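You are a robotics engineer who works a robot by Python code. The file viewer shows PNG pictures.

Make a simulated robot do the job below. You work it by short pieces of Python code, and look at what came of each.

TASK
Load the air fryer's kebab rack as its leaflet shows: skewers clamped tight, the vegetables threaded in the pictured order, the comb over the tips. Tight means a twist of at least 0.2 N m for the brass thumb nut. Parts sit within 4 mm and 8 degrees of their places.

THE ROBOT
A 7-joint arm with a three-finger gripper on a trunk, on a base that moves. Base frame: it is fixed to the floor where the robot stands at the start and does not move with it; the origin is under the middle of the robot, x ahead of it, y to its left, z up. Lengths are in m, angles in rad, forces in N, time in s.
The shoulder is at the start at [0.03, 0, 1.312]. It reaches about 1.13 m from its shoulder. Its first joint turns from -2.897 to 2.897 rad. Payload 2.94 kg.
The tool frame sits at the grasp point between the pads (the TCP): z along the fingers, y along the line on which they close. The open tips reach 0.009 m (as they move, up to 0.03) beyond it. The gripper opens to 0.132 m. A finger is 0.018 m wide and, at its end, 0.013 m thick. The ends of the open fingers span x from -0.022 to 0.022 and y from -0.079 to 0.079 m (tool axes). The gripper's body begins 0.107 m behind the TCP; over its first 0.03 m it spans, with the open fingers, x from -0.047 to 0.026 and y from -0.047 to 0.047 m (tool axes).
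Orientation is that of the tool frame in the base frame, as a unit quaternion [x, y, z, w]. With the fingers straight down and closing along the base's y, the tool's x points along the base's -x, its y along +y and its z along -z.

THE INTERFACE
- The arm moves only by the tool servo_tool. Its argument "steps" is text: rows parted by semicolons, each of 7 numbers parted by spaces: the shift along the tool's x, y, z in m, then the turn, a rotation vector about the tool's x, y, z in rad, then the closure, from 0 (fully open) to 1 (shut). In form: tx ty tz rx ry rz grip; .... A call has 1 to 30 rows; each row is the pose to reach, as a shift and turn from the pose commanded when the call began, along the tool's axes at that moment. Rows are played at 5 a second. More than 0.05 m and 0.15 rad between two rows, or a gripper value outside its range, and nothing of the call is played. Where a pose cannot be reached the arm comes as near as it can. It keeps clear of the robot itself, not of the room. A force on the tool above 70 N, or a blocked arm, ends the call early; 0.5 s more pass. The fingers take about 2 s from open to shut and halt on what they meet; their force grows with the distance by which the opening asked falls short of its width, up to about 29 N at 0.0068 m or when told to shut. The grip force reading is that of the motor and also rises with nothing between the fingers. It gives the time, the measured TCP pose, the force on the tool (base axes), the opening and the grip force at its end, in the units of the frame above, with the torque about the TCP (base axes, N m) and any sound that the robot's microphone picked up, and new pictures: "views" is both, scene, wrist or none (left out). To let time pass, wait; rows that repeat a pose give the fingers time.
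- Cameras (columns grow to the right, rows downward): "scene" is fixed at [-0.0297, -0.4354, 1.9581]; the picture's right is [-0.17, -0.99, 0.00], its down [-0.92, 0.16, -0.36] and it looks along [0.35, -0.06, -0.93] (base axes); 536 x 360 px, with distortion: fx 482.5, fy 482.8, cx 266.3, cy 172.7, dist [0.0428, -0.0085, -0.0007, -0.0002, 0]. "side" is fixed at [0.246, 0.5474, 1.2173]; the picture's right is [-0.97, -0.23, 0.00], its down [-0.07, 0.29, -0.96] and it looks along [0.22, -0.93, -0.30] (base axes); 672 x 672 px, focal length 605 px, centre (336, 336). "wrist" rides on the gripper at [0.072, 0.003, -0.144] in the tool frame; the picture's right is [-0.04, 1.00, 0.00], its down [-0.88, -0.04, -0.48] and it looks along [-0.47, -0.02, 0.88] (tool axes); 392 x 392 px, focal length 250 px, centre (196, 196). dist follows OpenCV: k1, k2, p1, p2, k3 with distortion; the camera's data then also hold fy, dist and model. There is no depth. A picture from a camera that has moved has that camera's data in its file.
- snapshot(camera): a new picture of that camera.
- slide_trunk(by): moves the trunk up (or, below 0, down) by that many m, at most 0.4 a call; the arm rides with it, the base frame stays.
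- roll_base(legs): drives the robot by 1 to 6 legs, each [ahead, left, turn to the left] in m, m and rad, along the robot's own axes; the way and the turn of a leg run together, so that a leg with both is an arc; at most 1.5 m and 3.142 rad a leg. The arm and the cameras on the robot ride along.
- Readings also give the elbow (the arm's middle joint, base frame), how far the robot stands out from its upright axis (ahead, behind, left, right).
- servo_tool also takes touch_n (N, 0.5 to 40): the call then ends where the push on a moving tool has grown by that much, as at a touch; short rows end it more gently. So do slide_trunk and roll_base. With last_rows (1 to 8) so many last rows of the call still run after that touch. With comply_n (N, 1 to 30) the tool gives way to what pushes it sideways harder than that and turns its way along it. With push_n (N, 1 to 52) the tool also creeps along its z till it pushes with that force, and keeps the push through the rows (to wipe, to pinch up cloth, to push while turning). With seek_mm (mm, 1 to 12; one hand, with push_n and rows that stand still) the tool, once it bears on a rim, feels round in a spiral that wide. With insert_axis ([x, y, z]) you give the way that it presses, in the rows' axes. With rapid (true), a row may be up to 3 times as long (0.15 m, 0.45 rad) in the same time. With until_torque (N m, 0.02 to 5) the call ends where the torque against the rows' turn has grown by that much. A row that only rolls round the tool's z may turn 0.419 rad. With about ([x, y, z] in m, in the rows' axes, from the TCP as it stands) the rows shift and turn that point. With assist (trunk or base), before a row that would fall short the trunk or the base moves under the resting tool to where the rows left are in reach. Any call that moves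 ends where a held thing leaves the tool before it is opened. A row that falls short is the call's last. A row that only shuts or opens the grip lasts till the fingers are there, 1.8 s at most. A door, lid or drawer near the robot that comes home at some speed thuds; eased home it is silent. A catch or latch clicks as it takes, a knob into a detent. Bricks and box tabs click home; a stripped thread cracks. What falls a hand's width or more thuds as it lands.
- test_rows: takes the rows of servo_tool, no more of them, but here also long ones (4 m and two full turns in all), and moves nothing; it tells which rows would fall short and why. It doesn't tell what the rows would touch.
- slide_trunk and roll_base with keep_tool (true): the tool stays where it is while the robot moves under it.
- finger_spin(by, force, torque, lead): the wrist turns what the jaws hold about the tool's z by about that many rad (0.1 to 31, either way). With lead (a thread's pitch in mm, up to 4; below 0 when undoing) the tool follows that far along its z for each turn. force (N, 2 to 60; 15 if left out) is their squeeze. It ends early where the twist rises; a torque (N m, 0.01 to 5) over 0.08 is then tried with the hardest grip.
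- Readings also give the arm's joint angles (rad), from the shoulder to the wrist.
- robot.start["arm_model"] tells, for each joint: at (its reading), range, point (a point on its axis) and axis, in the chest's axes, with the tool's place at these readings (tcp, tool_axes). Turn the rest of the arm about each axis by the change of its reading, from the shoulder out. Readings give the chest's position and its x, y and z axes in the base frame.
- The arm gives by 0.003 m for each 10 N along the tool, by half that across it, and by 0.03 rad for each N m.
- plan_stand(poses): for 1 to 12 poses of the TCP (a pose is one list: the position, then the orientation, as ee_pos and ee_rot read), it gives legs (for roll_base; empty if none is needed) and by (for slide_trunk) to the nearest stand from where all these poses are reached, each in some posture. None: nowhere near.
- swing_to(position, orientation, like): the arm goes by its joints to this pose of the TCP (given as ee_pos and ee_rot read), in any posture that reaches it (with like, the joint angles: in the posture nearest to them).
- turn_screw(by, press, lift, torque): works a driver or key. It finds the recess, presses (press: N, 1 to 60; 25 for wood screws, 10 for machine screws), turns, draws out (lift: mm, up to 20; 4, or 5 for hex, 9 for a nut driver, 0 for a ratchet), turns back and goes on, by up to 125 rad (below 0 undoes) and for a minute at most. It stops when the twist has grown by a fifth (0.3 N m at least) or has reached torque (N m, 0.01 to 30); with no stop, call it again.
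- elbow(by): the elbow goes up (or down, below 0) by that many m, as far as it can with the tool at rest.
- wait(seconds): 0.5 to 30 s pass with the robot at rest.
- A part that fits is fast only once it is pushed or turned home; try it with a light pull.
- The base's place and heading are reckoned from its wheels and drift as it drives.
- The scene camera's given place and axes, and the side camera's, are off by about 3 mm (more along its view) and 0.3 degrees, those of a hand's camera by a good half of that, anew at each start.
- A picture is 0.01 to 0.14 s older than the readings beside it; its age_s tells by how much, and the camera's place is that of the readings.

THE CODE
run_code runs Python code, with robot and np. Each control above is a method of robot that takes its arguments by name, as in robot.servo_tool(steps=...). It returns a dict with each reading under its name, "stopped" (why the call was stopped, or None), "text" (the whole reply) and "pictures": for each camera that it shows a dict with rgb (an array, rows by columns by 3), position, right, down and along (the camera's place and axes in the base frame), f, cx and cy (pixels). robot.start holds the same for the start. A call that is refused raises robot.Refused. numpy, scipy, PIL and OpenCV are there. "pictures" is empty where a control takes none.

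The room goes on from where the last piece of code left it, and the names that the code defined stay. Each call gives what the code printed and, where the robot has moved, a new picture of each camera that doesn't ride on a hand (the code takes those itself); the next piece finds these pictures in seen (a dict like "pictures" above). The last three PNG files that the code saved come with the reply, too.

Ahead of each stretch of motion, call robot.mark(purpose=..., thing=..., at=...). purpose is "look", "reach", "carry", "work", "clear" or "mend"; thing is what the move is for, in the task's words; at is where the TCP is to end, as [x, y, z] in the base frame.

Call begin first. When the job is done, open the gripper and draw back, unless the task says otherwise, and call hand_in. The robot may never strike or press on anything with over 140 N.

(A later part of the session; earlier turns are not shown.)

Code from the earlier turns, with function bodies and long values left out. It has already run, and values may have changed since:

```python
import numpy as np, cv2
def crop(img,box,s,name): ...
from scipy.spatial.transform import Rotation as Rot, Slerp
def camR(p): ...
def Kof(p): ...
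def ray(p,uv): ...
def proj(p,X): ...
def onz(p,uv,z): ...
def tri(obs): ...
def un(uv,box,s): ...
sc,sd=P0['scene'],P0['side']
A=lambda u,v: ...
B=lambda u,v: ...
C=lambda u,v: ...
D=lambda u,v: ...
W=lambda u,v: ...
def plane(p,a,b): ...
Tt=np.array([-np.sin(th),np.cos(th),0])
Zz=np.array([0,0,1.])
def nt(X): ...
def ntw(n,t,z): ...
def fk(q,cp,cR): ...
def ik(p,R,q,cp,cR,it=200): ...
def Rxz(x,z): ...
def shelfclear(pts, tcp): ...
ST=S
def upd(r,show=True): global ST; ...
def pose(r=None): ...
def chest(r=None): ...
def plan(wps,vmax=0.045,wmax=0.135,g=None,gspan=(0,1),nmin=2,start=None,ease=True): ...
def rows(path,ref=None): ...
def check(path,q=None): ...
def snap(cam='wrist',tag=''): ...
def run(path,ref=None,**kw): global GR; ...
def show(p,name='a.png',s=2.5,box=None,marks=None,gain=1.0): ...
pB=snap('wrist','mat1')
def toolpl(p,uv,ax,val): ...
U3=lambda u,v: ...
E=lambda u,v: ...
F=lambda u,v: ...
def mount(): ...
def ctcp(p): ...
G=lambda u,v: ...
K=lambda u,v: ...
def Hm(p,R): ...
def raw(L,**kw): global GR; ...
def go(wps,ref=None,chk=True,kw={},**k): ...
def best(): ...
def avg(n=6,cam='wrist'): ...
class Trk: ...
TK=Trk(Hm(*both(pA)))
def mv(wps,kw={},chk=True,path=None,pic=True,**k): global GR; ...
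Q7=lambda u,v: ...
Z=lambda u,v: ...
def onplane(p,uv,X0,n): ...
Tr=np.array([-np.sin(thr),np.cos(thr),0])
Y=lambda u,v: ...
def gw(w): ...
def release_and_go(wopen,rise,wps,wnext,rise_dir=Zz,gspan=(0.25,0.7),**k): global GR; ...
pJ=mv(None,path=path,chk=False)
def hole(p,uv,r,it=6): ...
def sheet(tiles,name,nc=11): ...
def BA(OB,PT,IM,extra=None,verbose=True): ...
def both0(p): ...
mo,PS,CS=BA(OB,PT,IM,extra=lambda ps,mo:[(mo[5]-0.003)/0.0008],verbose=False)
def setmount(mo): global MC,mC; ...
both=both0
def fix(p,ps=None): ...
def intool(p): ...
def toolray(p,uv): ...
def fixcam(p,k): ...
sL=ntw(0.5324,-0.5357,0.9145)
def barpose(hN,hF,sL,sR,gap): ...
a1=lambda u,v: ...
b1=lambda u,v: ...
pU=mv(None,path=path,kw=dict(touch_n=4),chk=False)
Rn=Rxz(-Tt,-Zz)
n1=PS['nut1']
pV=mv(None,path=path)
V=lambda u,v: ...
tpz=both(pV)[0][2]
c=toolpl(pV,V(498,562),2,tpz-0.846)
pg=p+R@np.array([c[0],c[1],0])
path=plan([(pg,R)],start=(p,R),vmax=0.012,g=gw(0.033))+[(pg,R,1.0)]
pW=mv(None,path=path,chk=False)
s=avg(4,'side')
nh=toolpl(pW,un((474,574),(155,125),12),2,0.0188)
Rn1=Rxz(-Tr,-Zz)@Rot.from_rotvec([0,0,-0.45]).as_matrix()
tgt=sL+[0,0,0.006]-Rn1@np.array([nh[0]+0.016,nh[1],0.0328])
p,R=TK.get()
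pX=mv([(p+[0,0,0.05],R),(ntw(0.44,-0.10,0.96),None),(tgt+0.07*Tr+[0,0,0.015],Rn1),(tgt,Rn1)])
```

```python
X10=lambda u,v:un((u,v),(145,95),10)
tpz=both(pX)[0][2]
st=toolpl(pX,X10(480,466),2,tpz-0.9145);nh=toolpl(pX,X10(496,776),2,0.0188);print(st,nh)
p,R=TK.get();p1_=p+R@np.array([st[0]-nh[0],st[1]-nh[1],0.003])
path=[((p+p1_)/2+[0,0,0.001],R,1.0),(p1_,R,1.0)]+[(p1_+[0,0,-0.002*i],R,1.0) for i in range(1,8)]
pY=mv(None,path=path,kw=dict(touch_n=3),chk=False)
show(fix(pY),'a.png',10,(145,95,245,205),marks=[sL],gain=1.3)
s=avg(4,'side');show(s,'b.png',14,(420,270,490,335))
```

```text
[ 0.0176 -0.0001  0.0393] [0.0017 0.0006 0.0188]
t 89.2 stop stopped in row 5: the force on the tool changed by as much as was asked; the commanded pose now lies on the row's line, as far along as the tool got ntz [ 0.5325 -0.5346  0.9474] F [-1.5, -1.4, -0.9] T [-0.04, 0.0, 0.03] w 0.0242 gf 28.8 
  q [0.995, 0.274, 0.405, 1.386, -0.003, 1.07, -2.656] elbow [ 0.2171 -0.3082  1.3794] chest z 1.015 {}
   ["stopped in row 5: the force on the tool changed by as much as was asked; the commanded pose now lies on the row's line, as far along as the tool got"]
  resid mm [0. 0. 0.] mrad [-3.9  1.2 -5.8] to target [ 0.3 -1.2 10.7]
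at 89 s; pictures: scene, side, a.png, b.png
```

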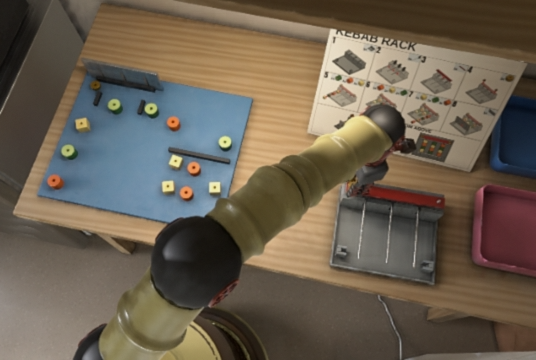

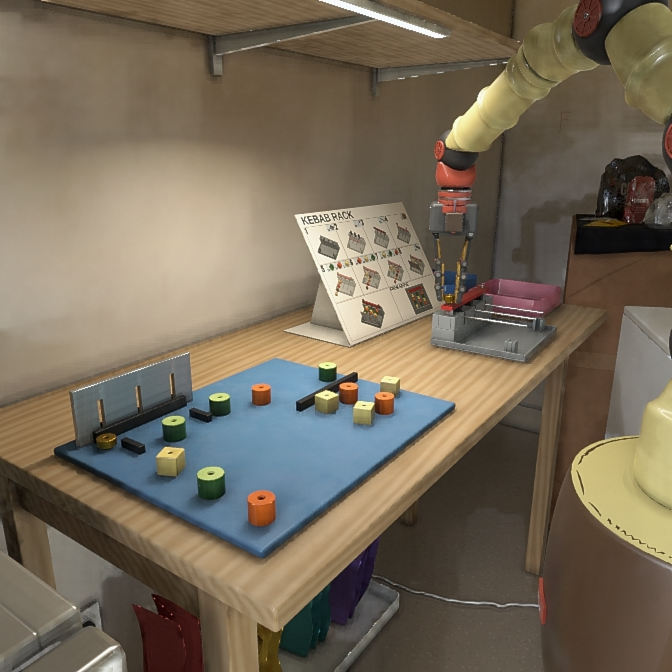

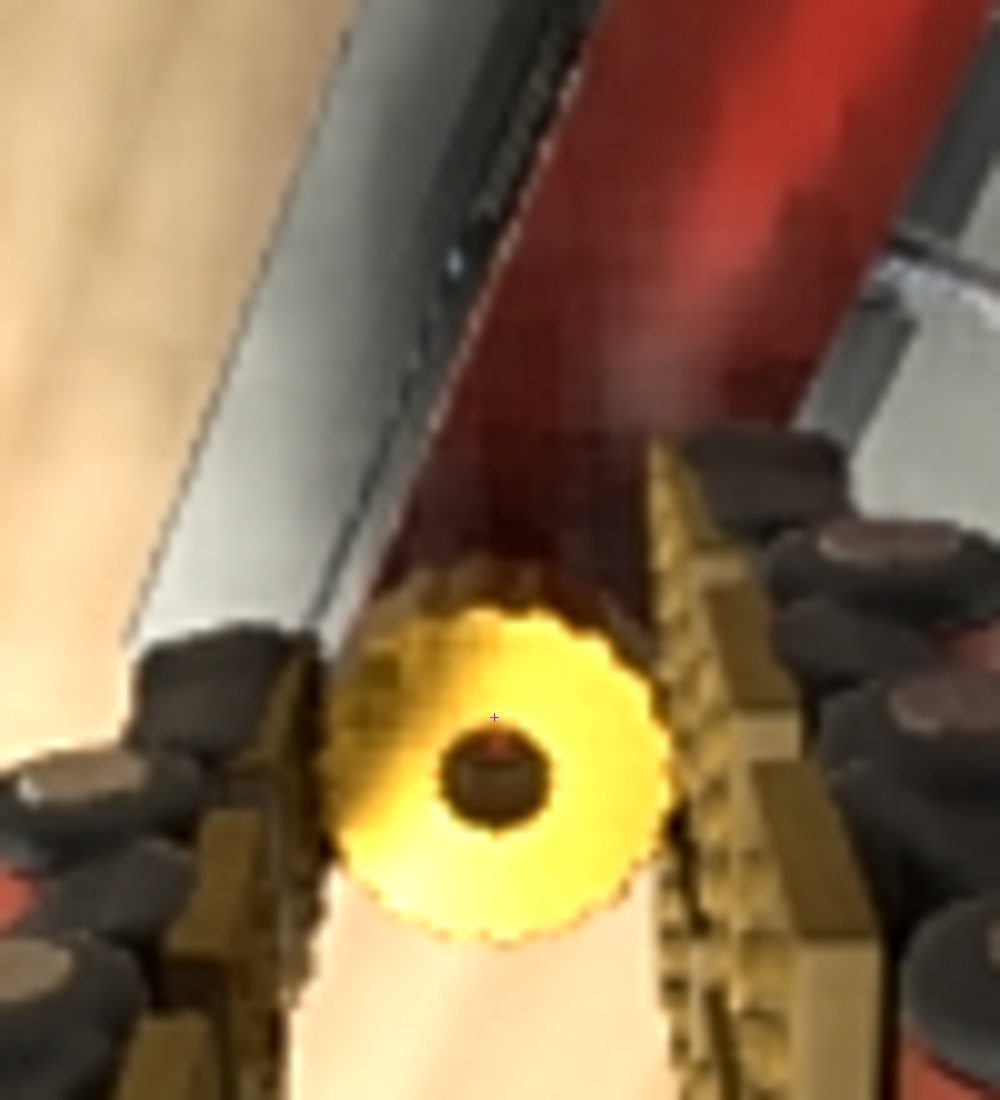

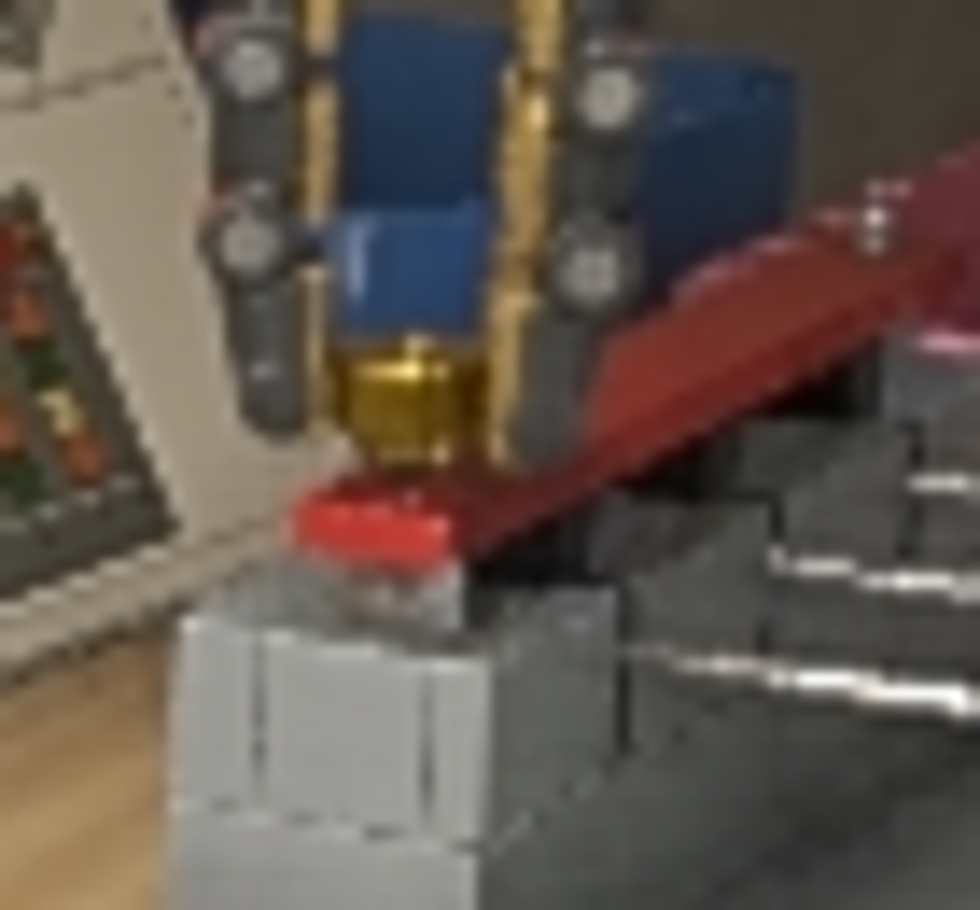

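```python
robot.mark(purpose='work',thing='first brass thumb nut',at=(sL+[0,0,0.025]).tolist())
z0=ST['ee_pos'][2]
def turn_about(total,about,step,**kw):
    n=int(round(total/step))
    return raw([[0,0,0,0,0,step*(i+1),1.0] for i in range(n)],about=[float(a) for a in about],**kw)
try:
    r=turn_about(5.1,[0.0015,0.0005,0.03],0.3,push_n=4,until_torque=0.15)
except robot.Refused as e:
    print('refused',e)
print(ST['text'])
pZ=avg(4);show(fix(pZ),'a.png',10,(145,95,245,205),marks=[sL],gain=1.3)
s=avg(4,'side');show(s,'b.png',14,(420,270,490,335))
```

```text
t 93.0 stop None ntz [ 0.532  -0.5357  0.9455] F [-1.7, -2.4, 0.8] T [0.02, 0.01, 0.01] w 0.0242 gf 29.1 
  q [0.997, 0.274, 0.41, 1.386, -0.003, 1.065, 2.436] elbow [ 0.2167 -0.3118  1.3784] chest z 1.015 {}
time_s: 93.0
ee_pos: [0.2998, -0.6929, 0.9455]
ee_rot: [0.989, -0.146, 0.0, 0.002]
force: [-1.7, -2.4, 0.8]
ft_torque: [0.02, 0.01, 0.01]
width: 0.0242
grasp_force: 29.1
joint angles: [0.997, 0.274, 0.41, 1.386, -0.003, 1.065, 2.436]
elbow: [0.088, -0.3694, 1.3784]
joints allow a turn about the tool's z of: [0.524, -5.411]
trunk travel left (down, up): [-0.079, 0.461]
robot x, y, heading: [-0.0669, -0.1749, -0.005]
stands out: [0.462, 0.294, 0.273, 0.584]
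chest position: [-0.063, -0.1733, 1.015]
chest axes: [[1.0, -0.0026, -0.0025], [0.0026, 1.0, 0.0031], [0.0025, -0.0031, 1.0]]
at 93 s; pictures: scene, side, a.png, b.png
```

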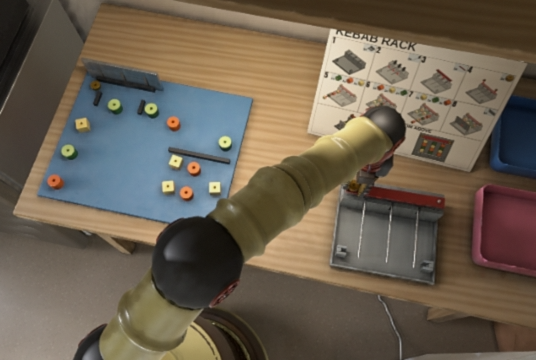

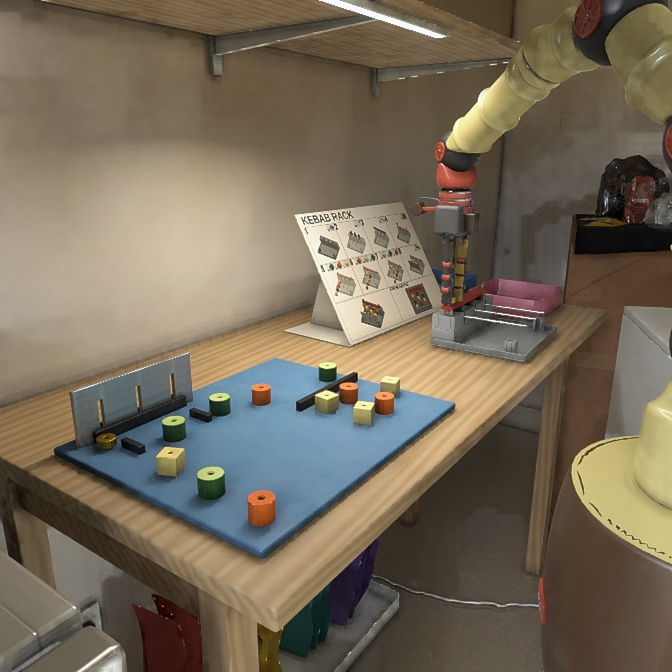

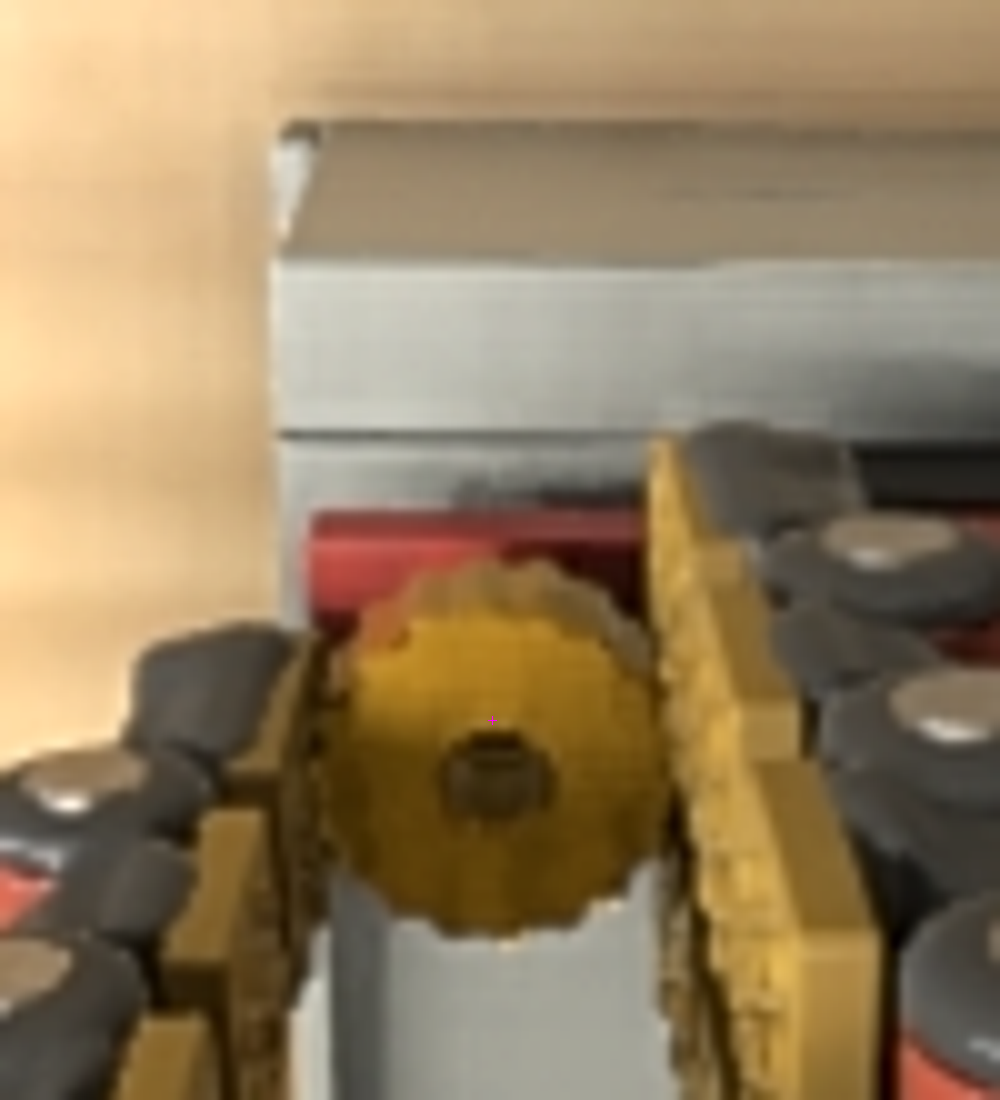

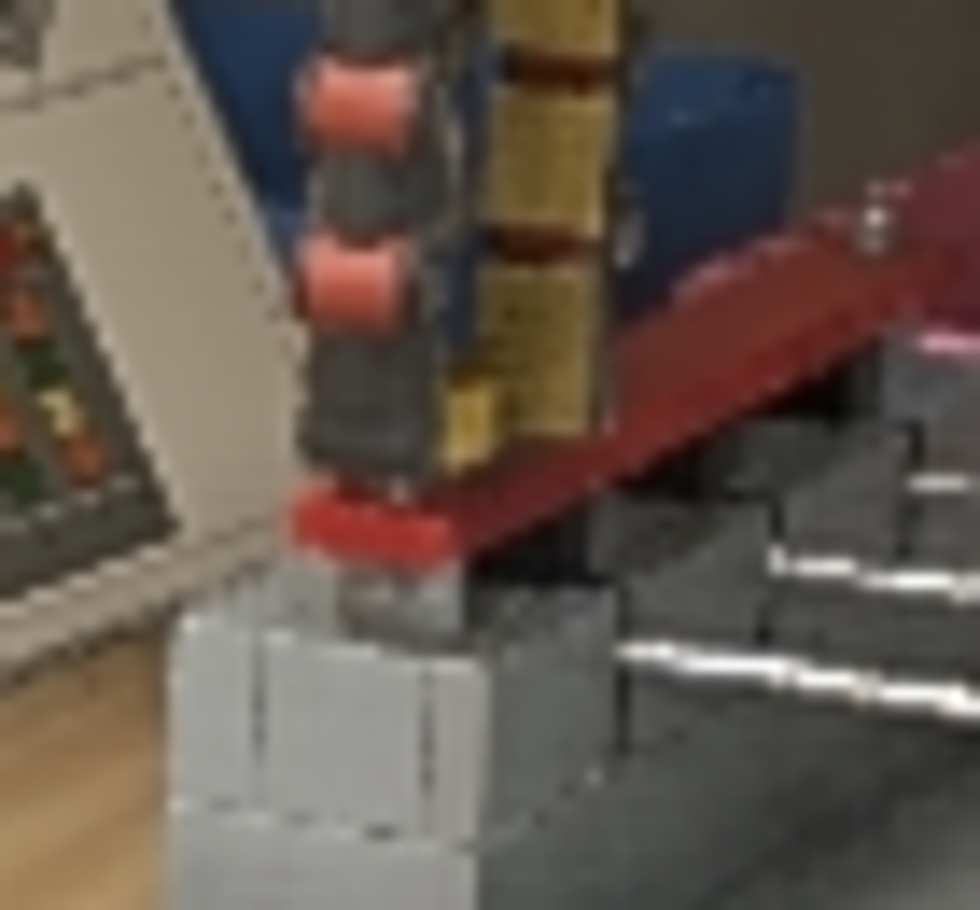

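```python
print(both(pY)[0],both(pZ)[0],ctcp(pY)[0],ctcp(pZ)[0])
sZ=s
show(sZ,'a.png',20,(430,285,475,320),gain=1.5)
```

```text
[ 0.3006 -0.6923  0.9473] [ 0.2993 -0.6924  0.9455] [ 0.3004 -0.6931  0.9473] [ 0.2993 -0.6921  0.9456]
at 93 s; pictures: a.png
```

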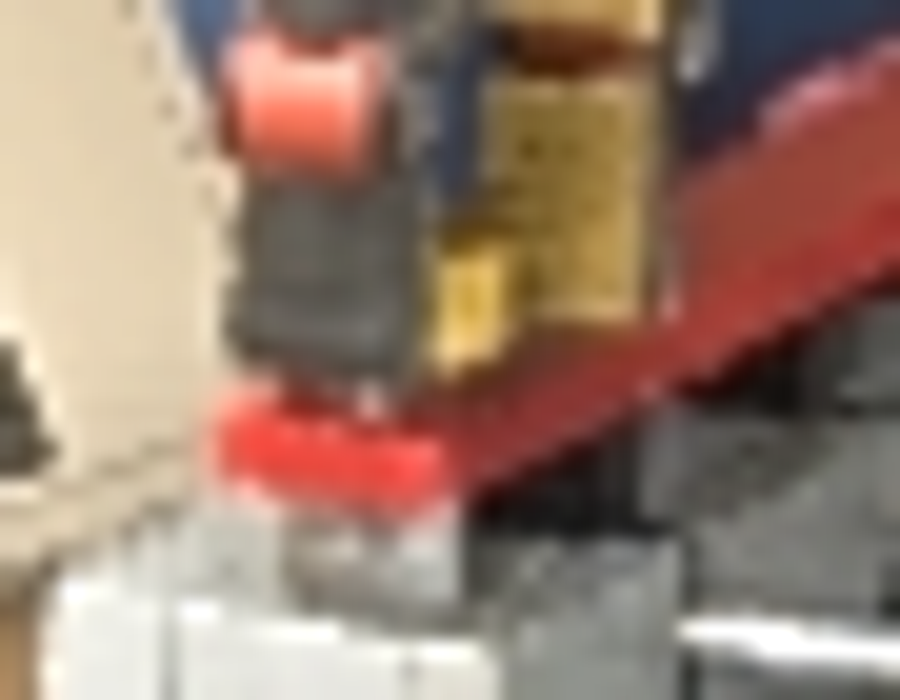

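```python
p,R=pose()
sh=np.array([0.0015,0.0005,0])+R.T@np.array([-0.00025,-0.00035,0])
g=gw(0.033)
L=[[0,0,0,0,0,0,g],[sh[0],sh[1],0,0,0,-0.12,g]]+[[sh[0],sh[1],0,0,0,-0.12-0.41*i,g] for i in range(1,8)]
r=raw(L)
pa=avg(4);show(fix(pa),'a.png',10,(145,95,245,205),marks=[sL],gain=1.3)
print(both(pa)[0]-sL)
```

```text
t 95.7 stop None ntz [ 0.5339 -0.536   0.9449] F [-0.3, -0.5, -0.7] T [0.03, -0.02, 0.0] w 0.0334 gf 0.0 
  q [0.998, 0.279, 0.408, 1.382, 0.003, 1.068, -0.559] elbow [ 0.2169 -0.311   1.3783] chest z 1.015 {}
[ 0.0011 -0.0006  0.0298]
at 96 s; pictures: scene, side, a.png
```

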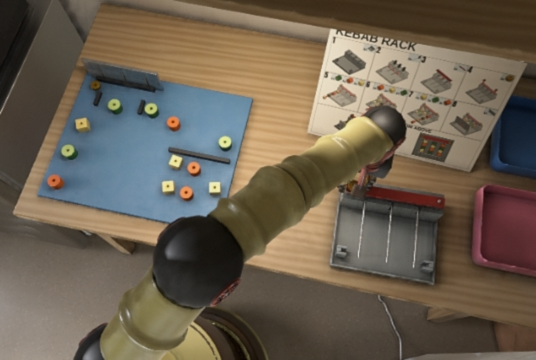

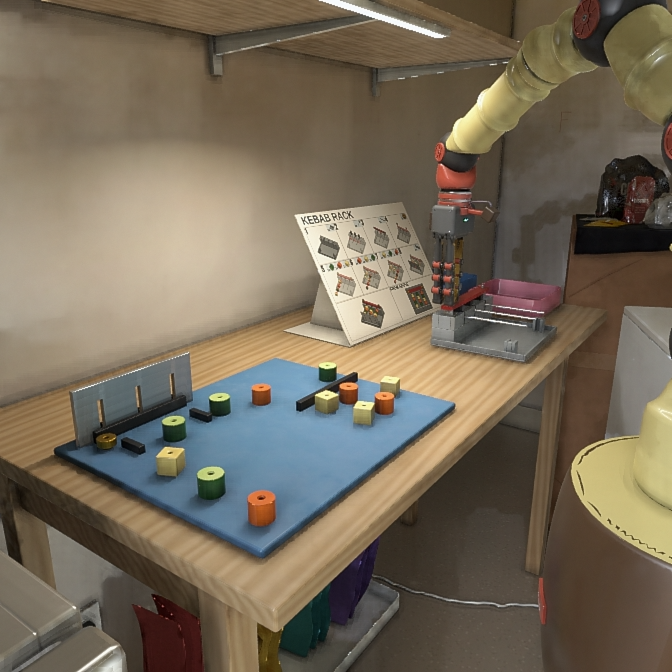

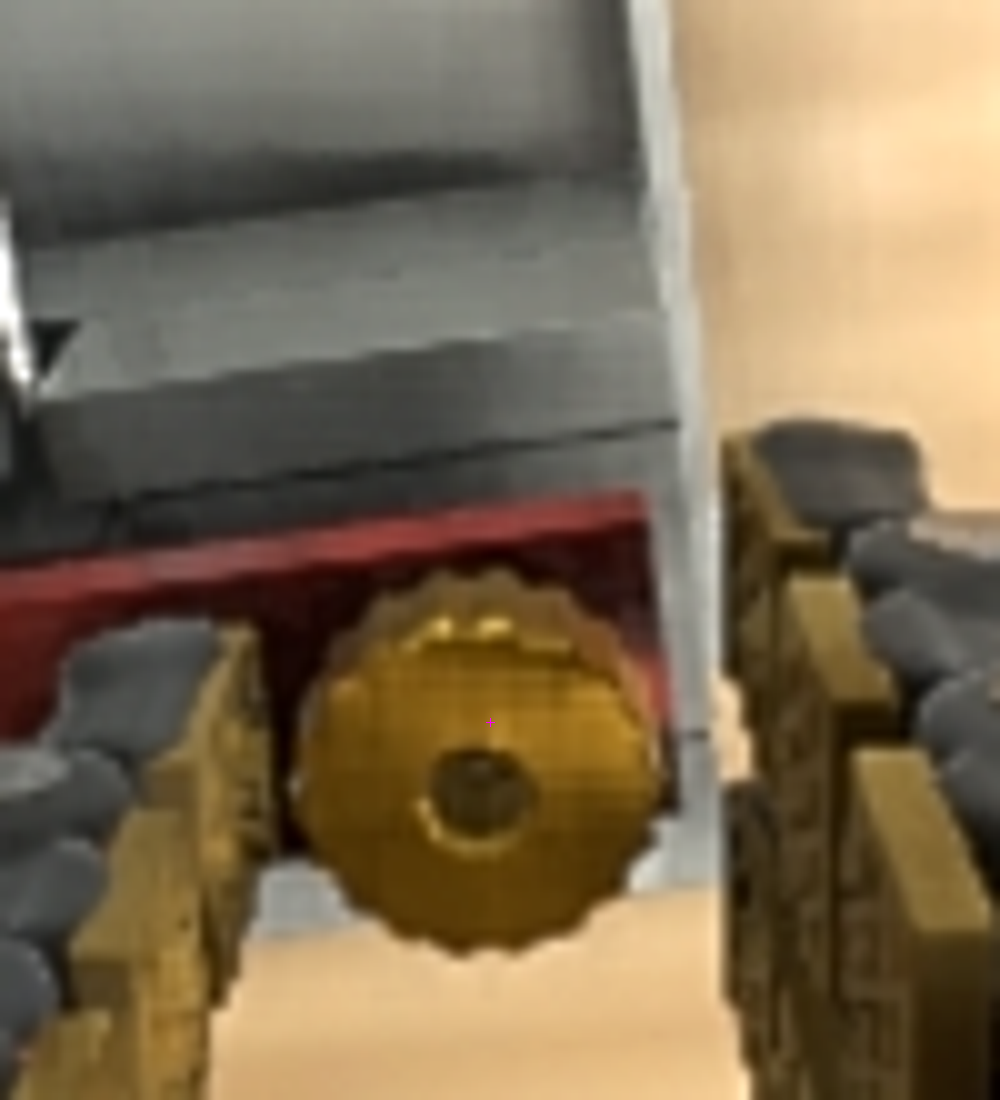

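```python
r=upd(robot.finger_spin(by=26,force=15,torque=0.3,lead=1.7));print(r['text'])
pa=avg(4);show(fix(pa),'a.png',10,(145,95,245,205),marks=[sL],gain=1.3)
s=avg(4,'side');show(s,'b.png',14,(420,270,490,335))
```

```text
t 155.2 stop None ntz [ 0.5332 -0.5379  0.9412] F [-0.4, 0.1, 0.1] T [-0.02, -0.01, -0.03] w 0.0371 gf 0.0 
  q [1.0, 0.288, 0.414, 1.37, 0.002, 1.079, 2.59] elbow [ 0.2224 -0.3136  1.3729] chest z 1.015 {'mean force': [-0.06, 0.25, 0.0]}
time_s: 155.2
ee_pos: [0.3002, -0.6954, 0.9412]
ee_rot: [0.974, -0.225, -0.004, -0.005]
force: [-0.4, 0.1, 0.1]
mean force: [-0.06, 0.25, 0.0]
ft_torque: [-0.02, -0.01, -0.03]
width: 0.0371
grasp_force: 0.0
joint angles: [1.0, 0.288, 0.414, 1.37, 0.002, 1.079, 2.59]
elbow: [0.0926, -0.3731, 1.3729]
trunk travel left (down, up): [-0.079, 0.461]
robot x, y, heading: [-0.0669, -0.1749, -0.005]
stands out: [0.458, 0.294, 0.273, 0.589]
chest position: [-0.0625, -0.1731, 1.015]
chest axes: [[1.0, -0.0026, -0.0029], [0.0026, 1.0, 0.0029], [0.0029, -0.0029, 1.0]]
fingers rolled: 18.85
strokes: 7
at 155 s; pictures: scene, side, a.png, b.png
```

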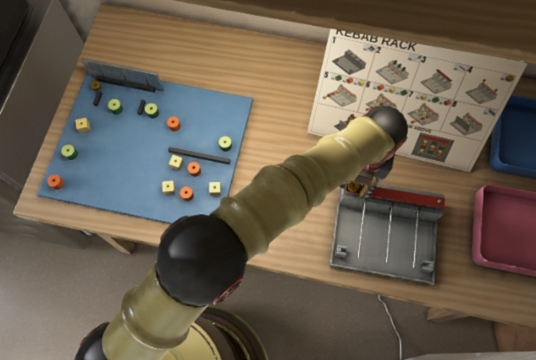

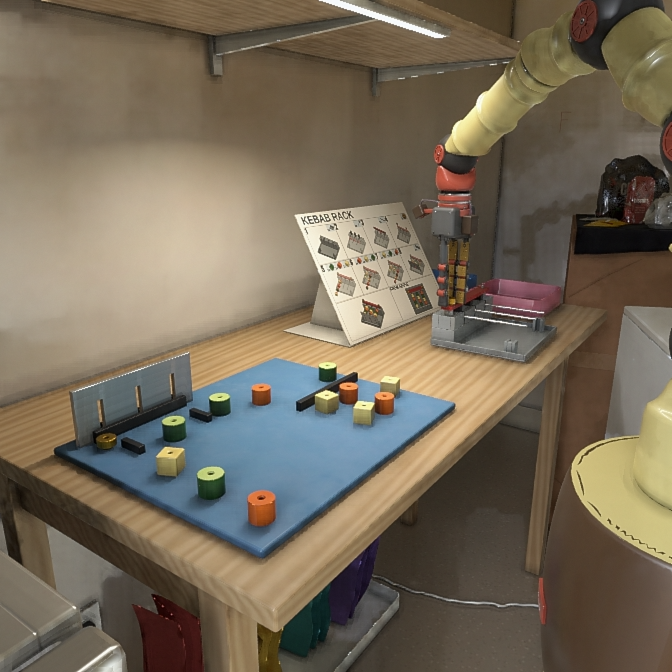

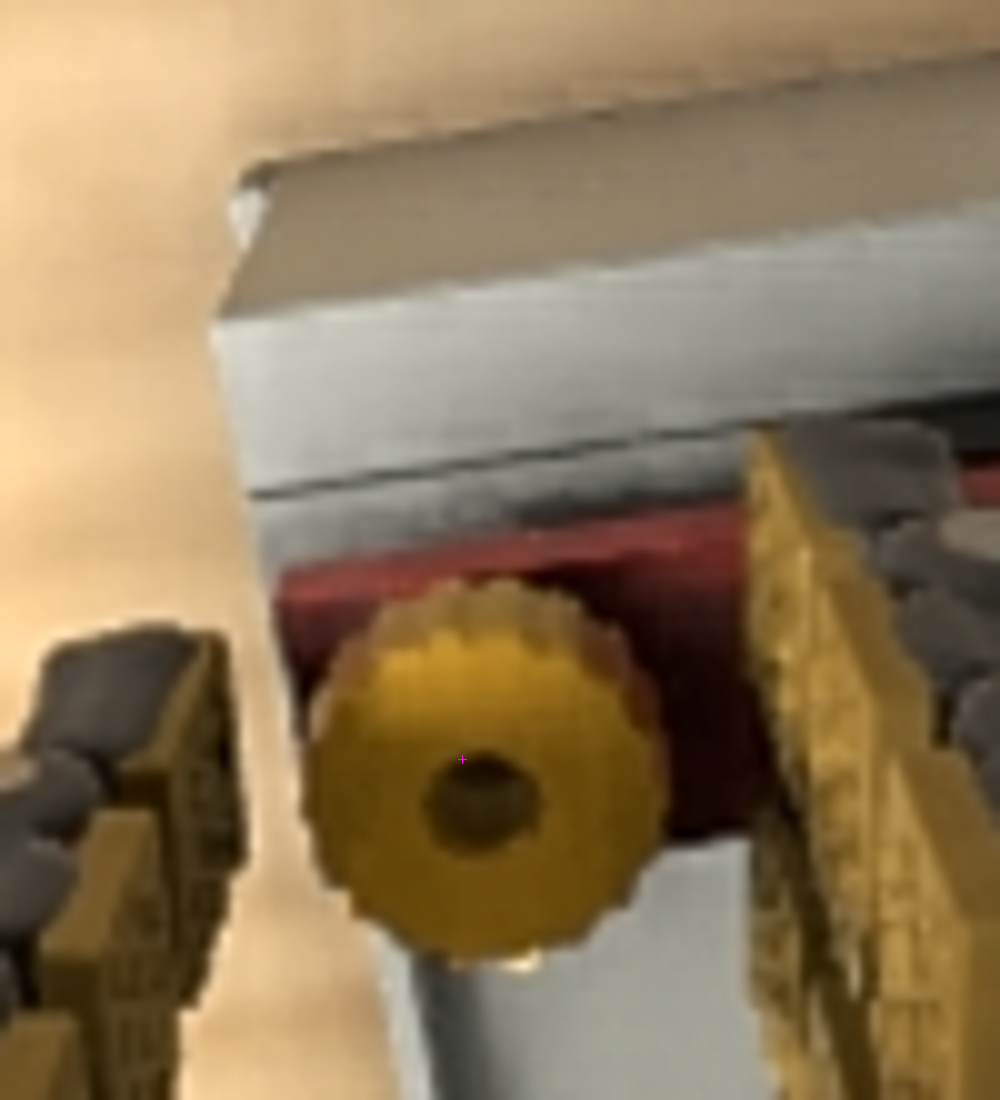

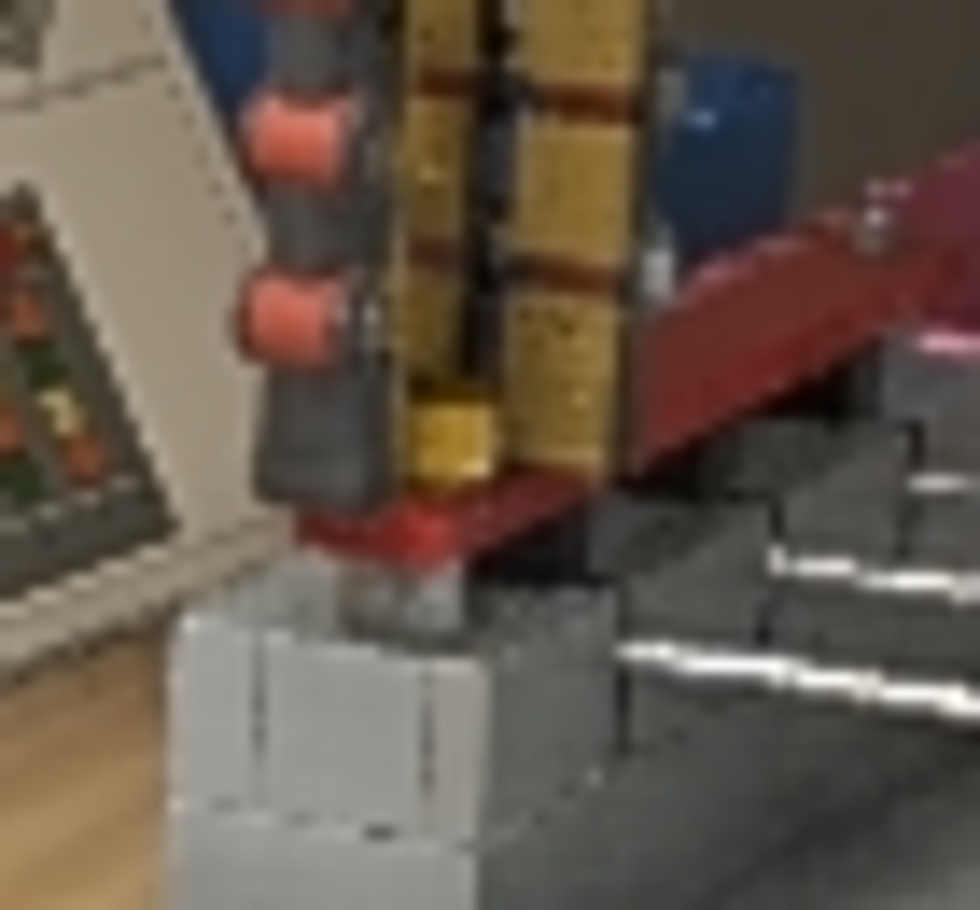

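```python
r=upd(robot.finger_spin(by=26,force=15,torque=0.3,lead=1.0));print(r['text'])
pa=avg(4);show(fix(pa),'a.png',10,(145,95,245,205),marks=[sL],gain=1.3)
s=avg(4,'side');show(s,'b.png',14,(420,270,490,335))
```

```text
t 175.9 stop the twist at the wrist rose to the torque asked for ntz [ 0.5327 -0.5354  0.9401] F [0.5, 0.2, 0.7] T [0.03, 0.0, 0.03] w 0.0371 gf 0.2 
  q [0.997, 0.284, 0.415, 1.374, -0.003, 1.07, 1.25] elbow [ 0.2211 -0.3105  1.3731] chest z 1.015 {'mean force': [-0.06, 0.05, -0.04]}
time_s: 175.9
ee_pos: [0.3006, -0.6929, 0.9401]
ee_rot: [0.901, 0.433, -0.002, -0.004]
force: [0.5, 0.2, 0.7]
mean force: [-0.06, 0.05, -0.04]
ft_torque: [0.03, 0.0, 0.03]
width: 0.0371
grasp_force: 0.2
joint angles: [0.997, 0.284, 0.415, 1.374, -0.003, 1.07, 1.25]
elbow: [0.0926, -0.3698, 1.3731]
trunk travel left (down, up): [-0.079, 0.461]
robot x, y, heading: [-0.0669, -0.1749, -0.003]
stands out: [0.441, 0.294, 0.273, 0.587]
chest position: [-0.0625, -0.173, 1.015]
chest axes: [[1.0, -0.0026, -0.003], [0.0026, 1.0, 0.0028], [0.003, -0.0029, 1.0]]
fingers rolled: 1.484
strokes: 3
stopped: the twist at the wrist rose to the torque asked for
at 176 s; pictures: scene, side, a.png, b.png
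```

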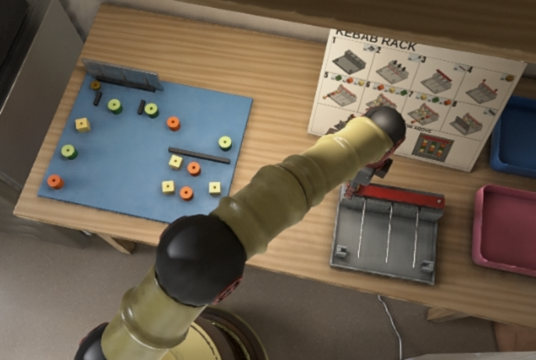

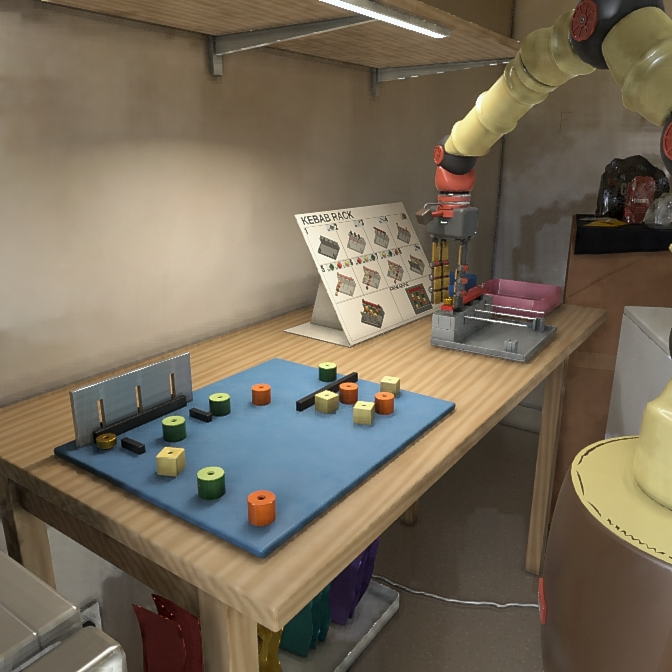

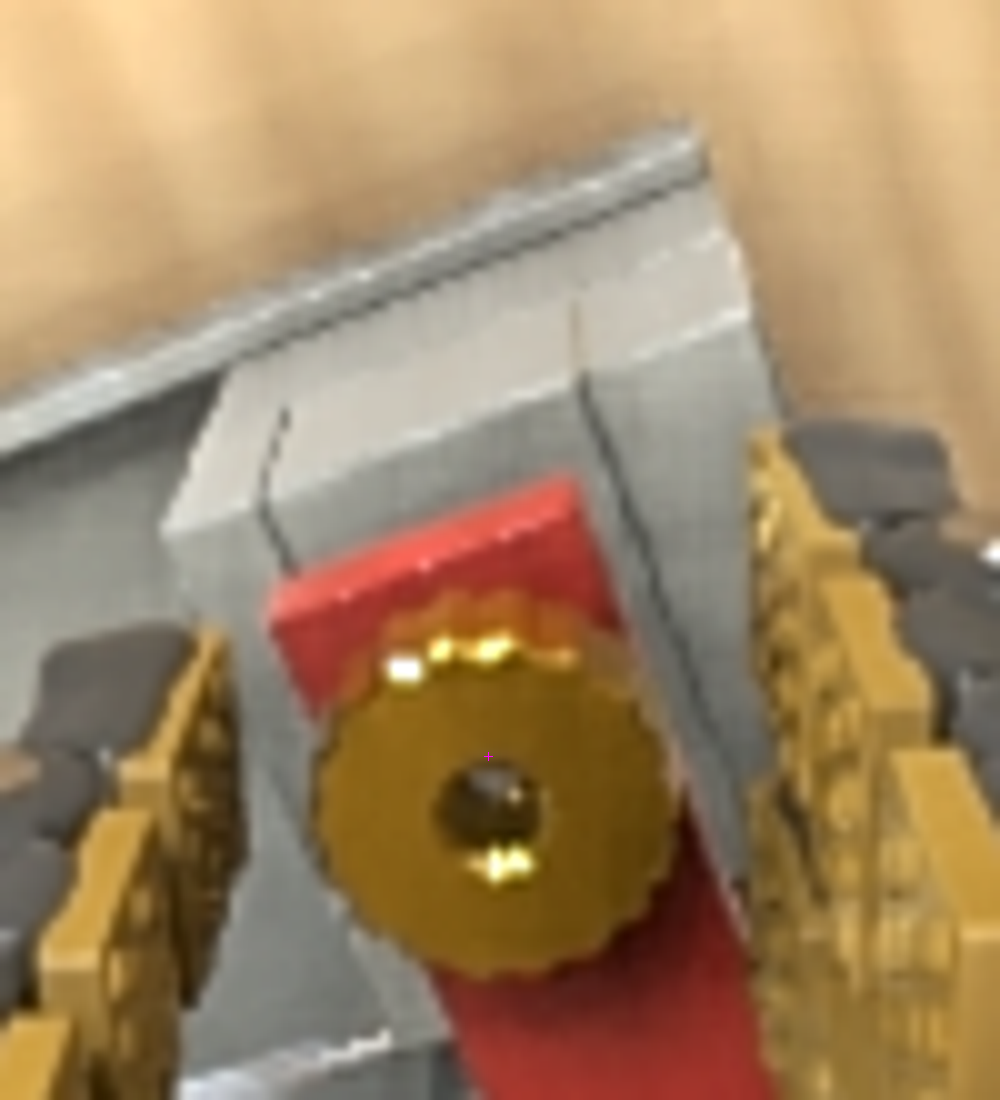

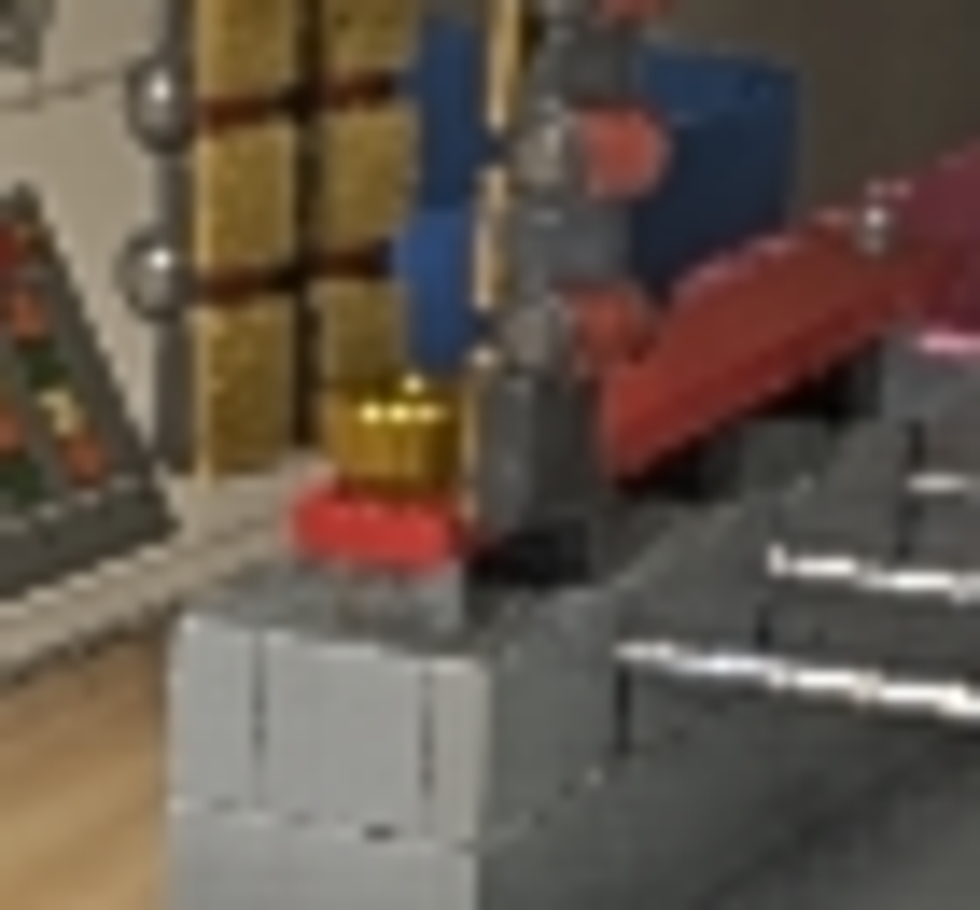

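```python
def retrack(p):
    global TK
    TK=Trk(Hm(*both(p)))
retrack(pa);GR=gw(0.0371)
cs_=fixcam(sd,'sd');csc=fixcam(sc,'sc')
show(fix(pJ),'a.png',8,(0,150,140,330),gain=1.4)
s=avg(6,'side');show(s,'b.png',8,(55,340,215,470),gain=1.3)
show(fix(pB),'c.png',8,(0,195,110,350),gain=1.5)
```

```text
at 176 s; pictures: a.png, b.png, c.png
```

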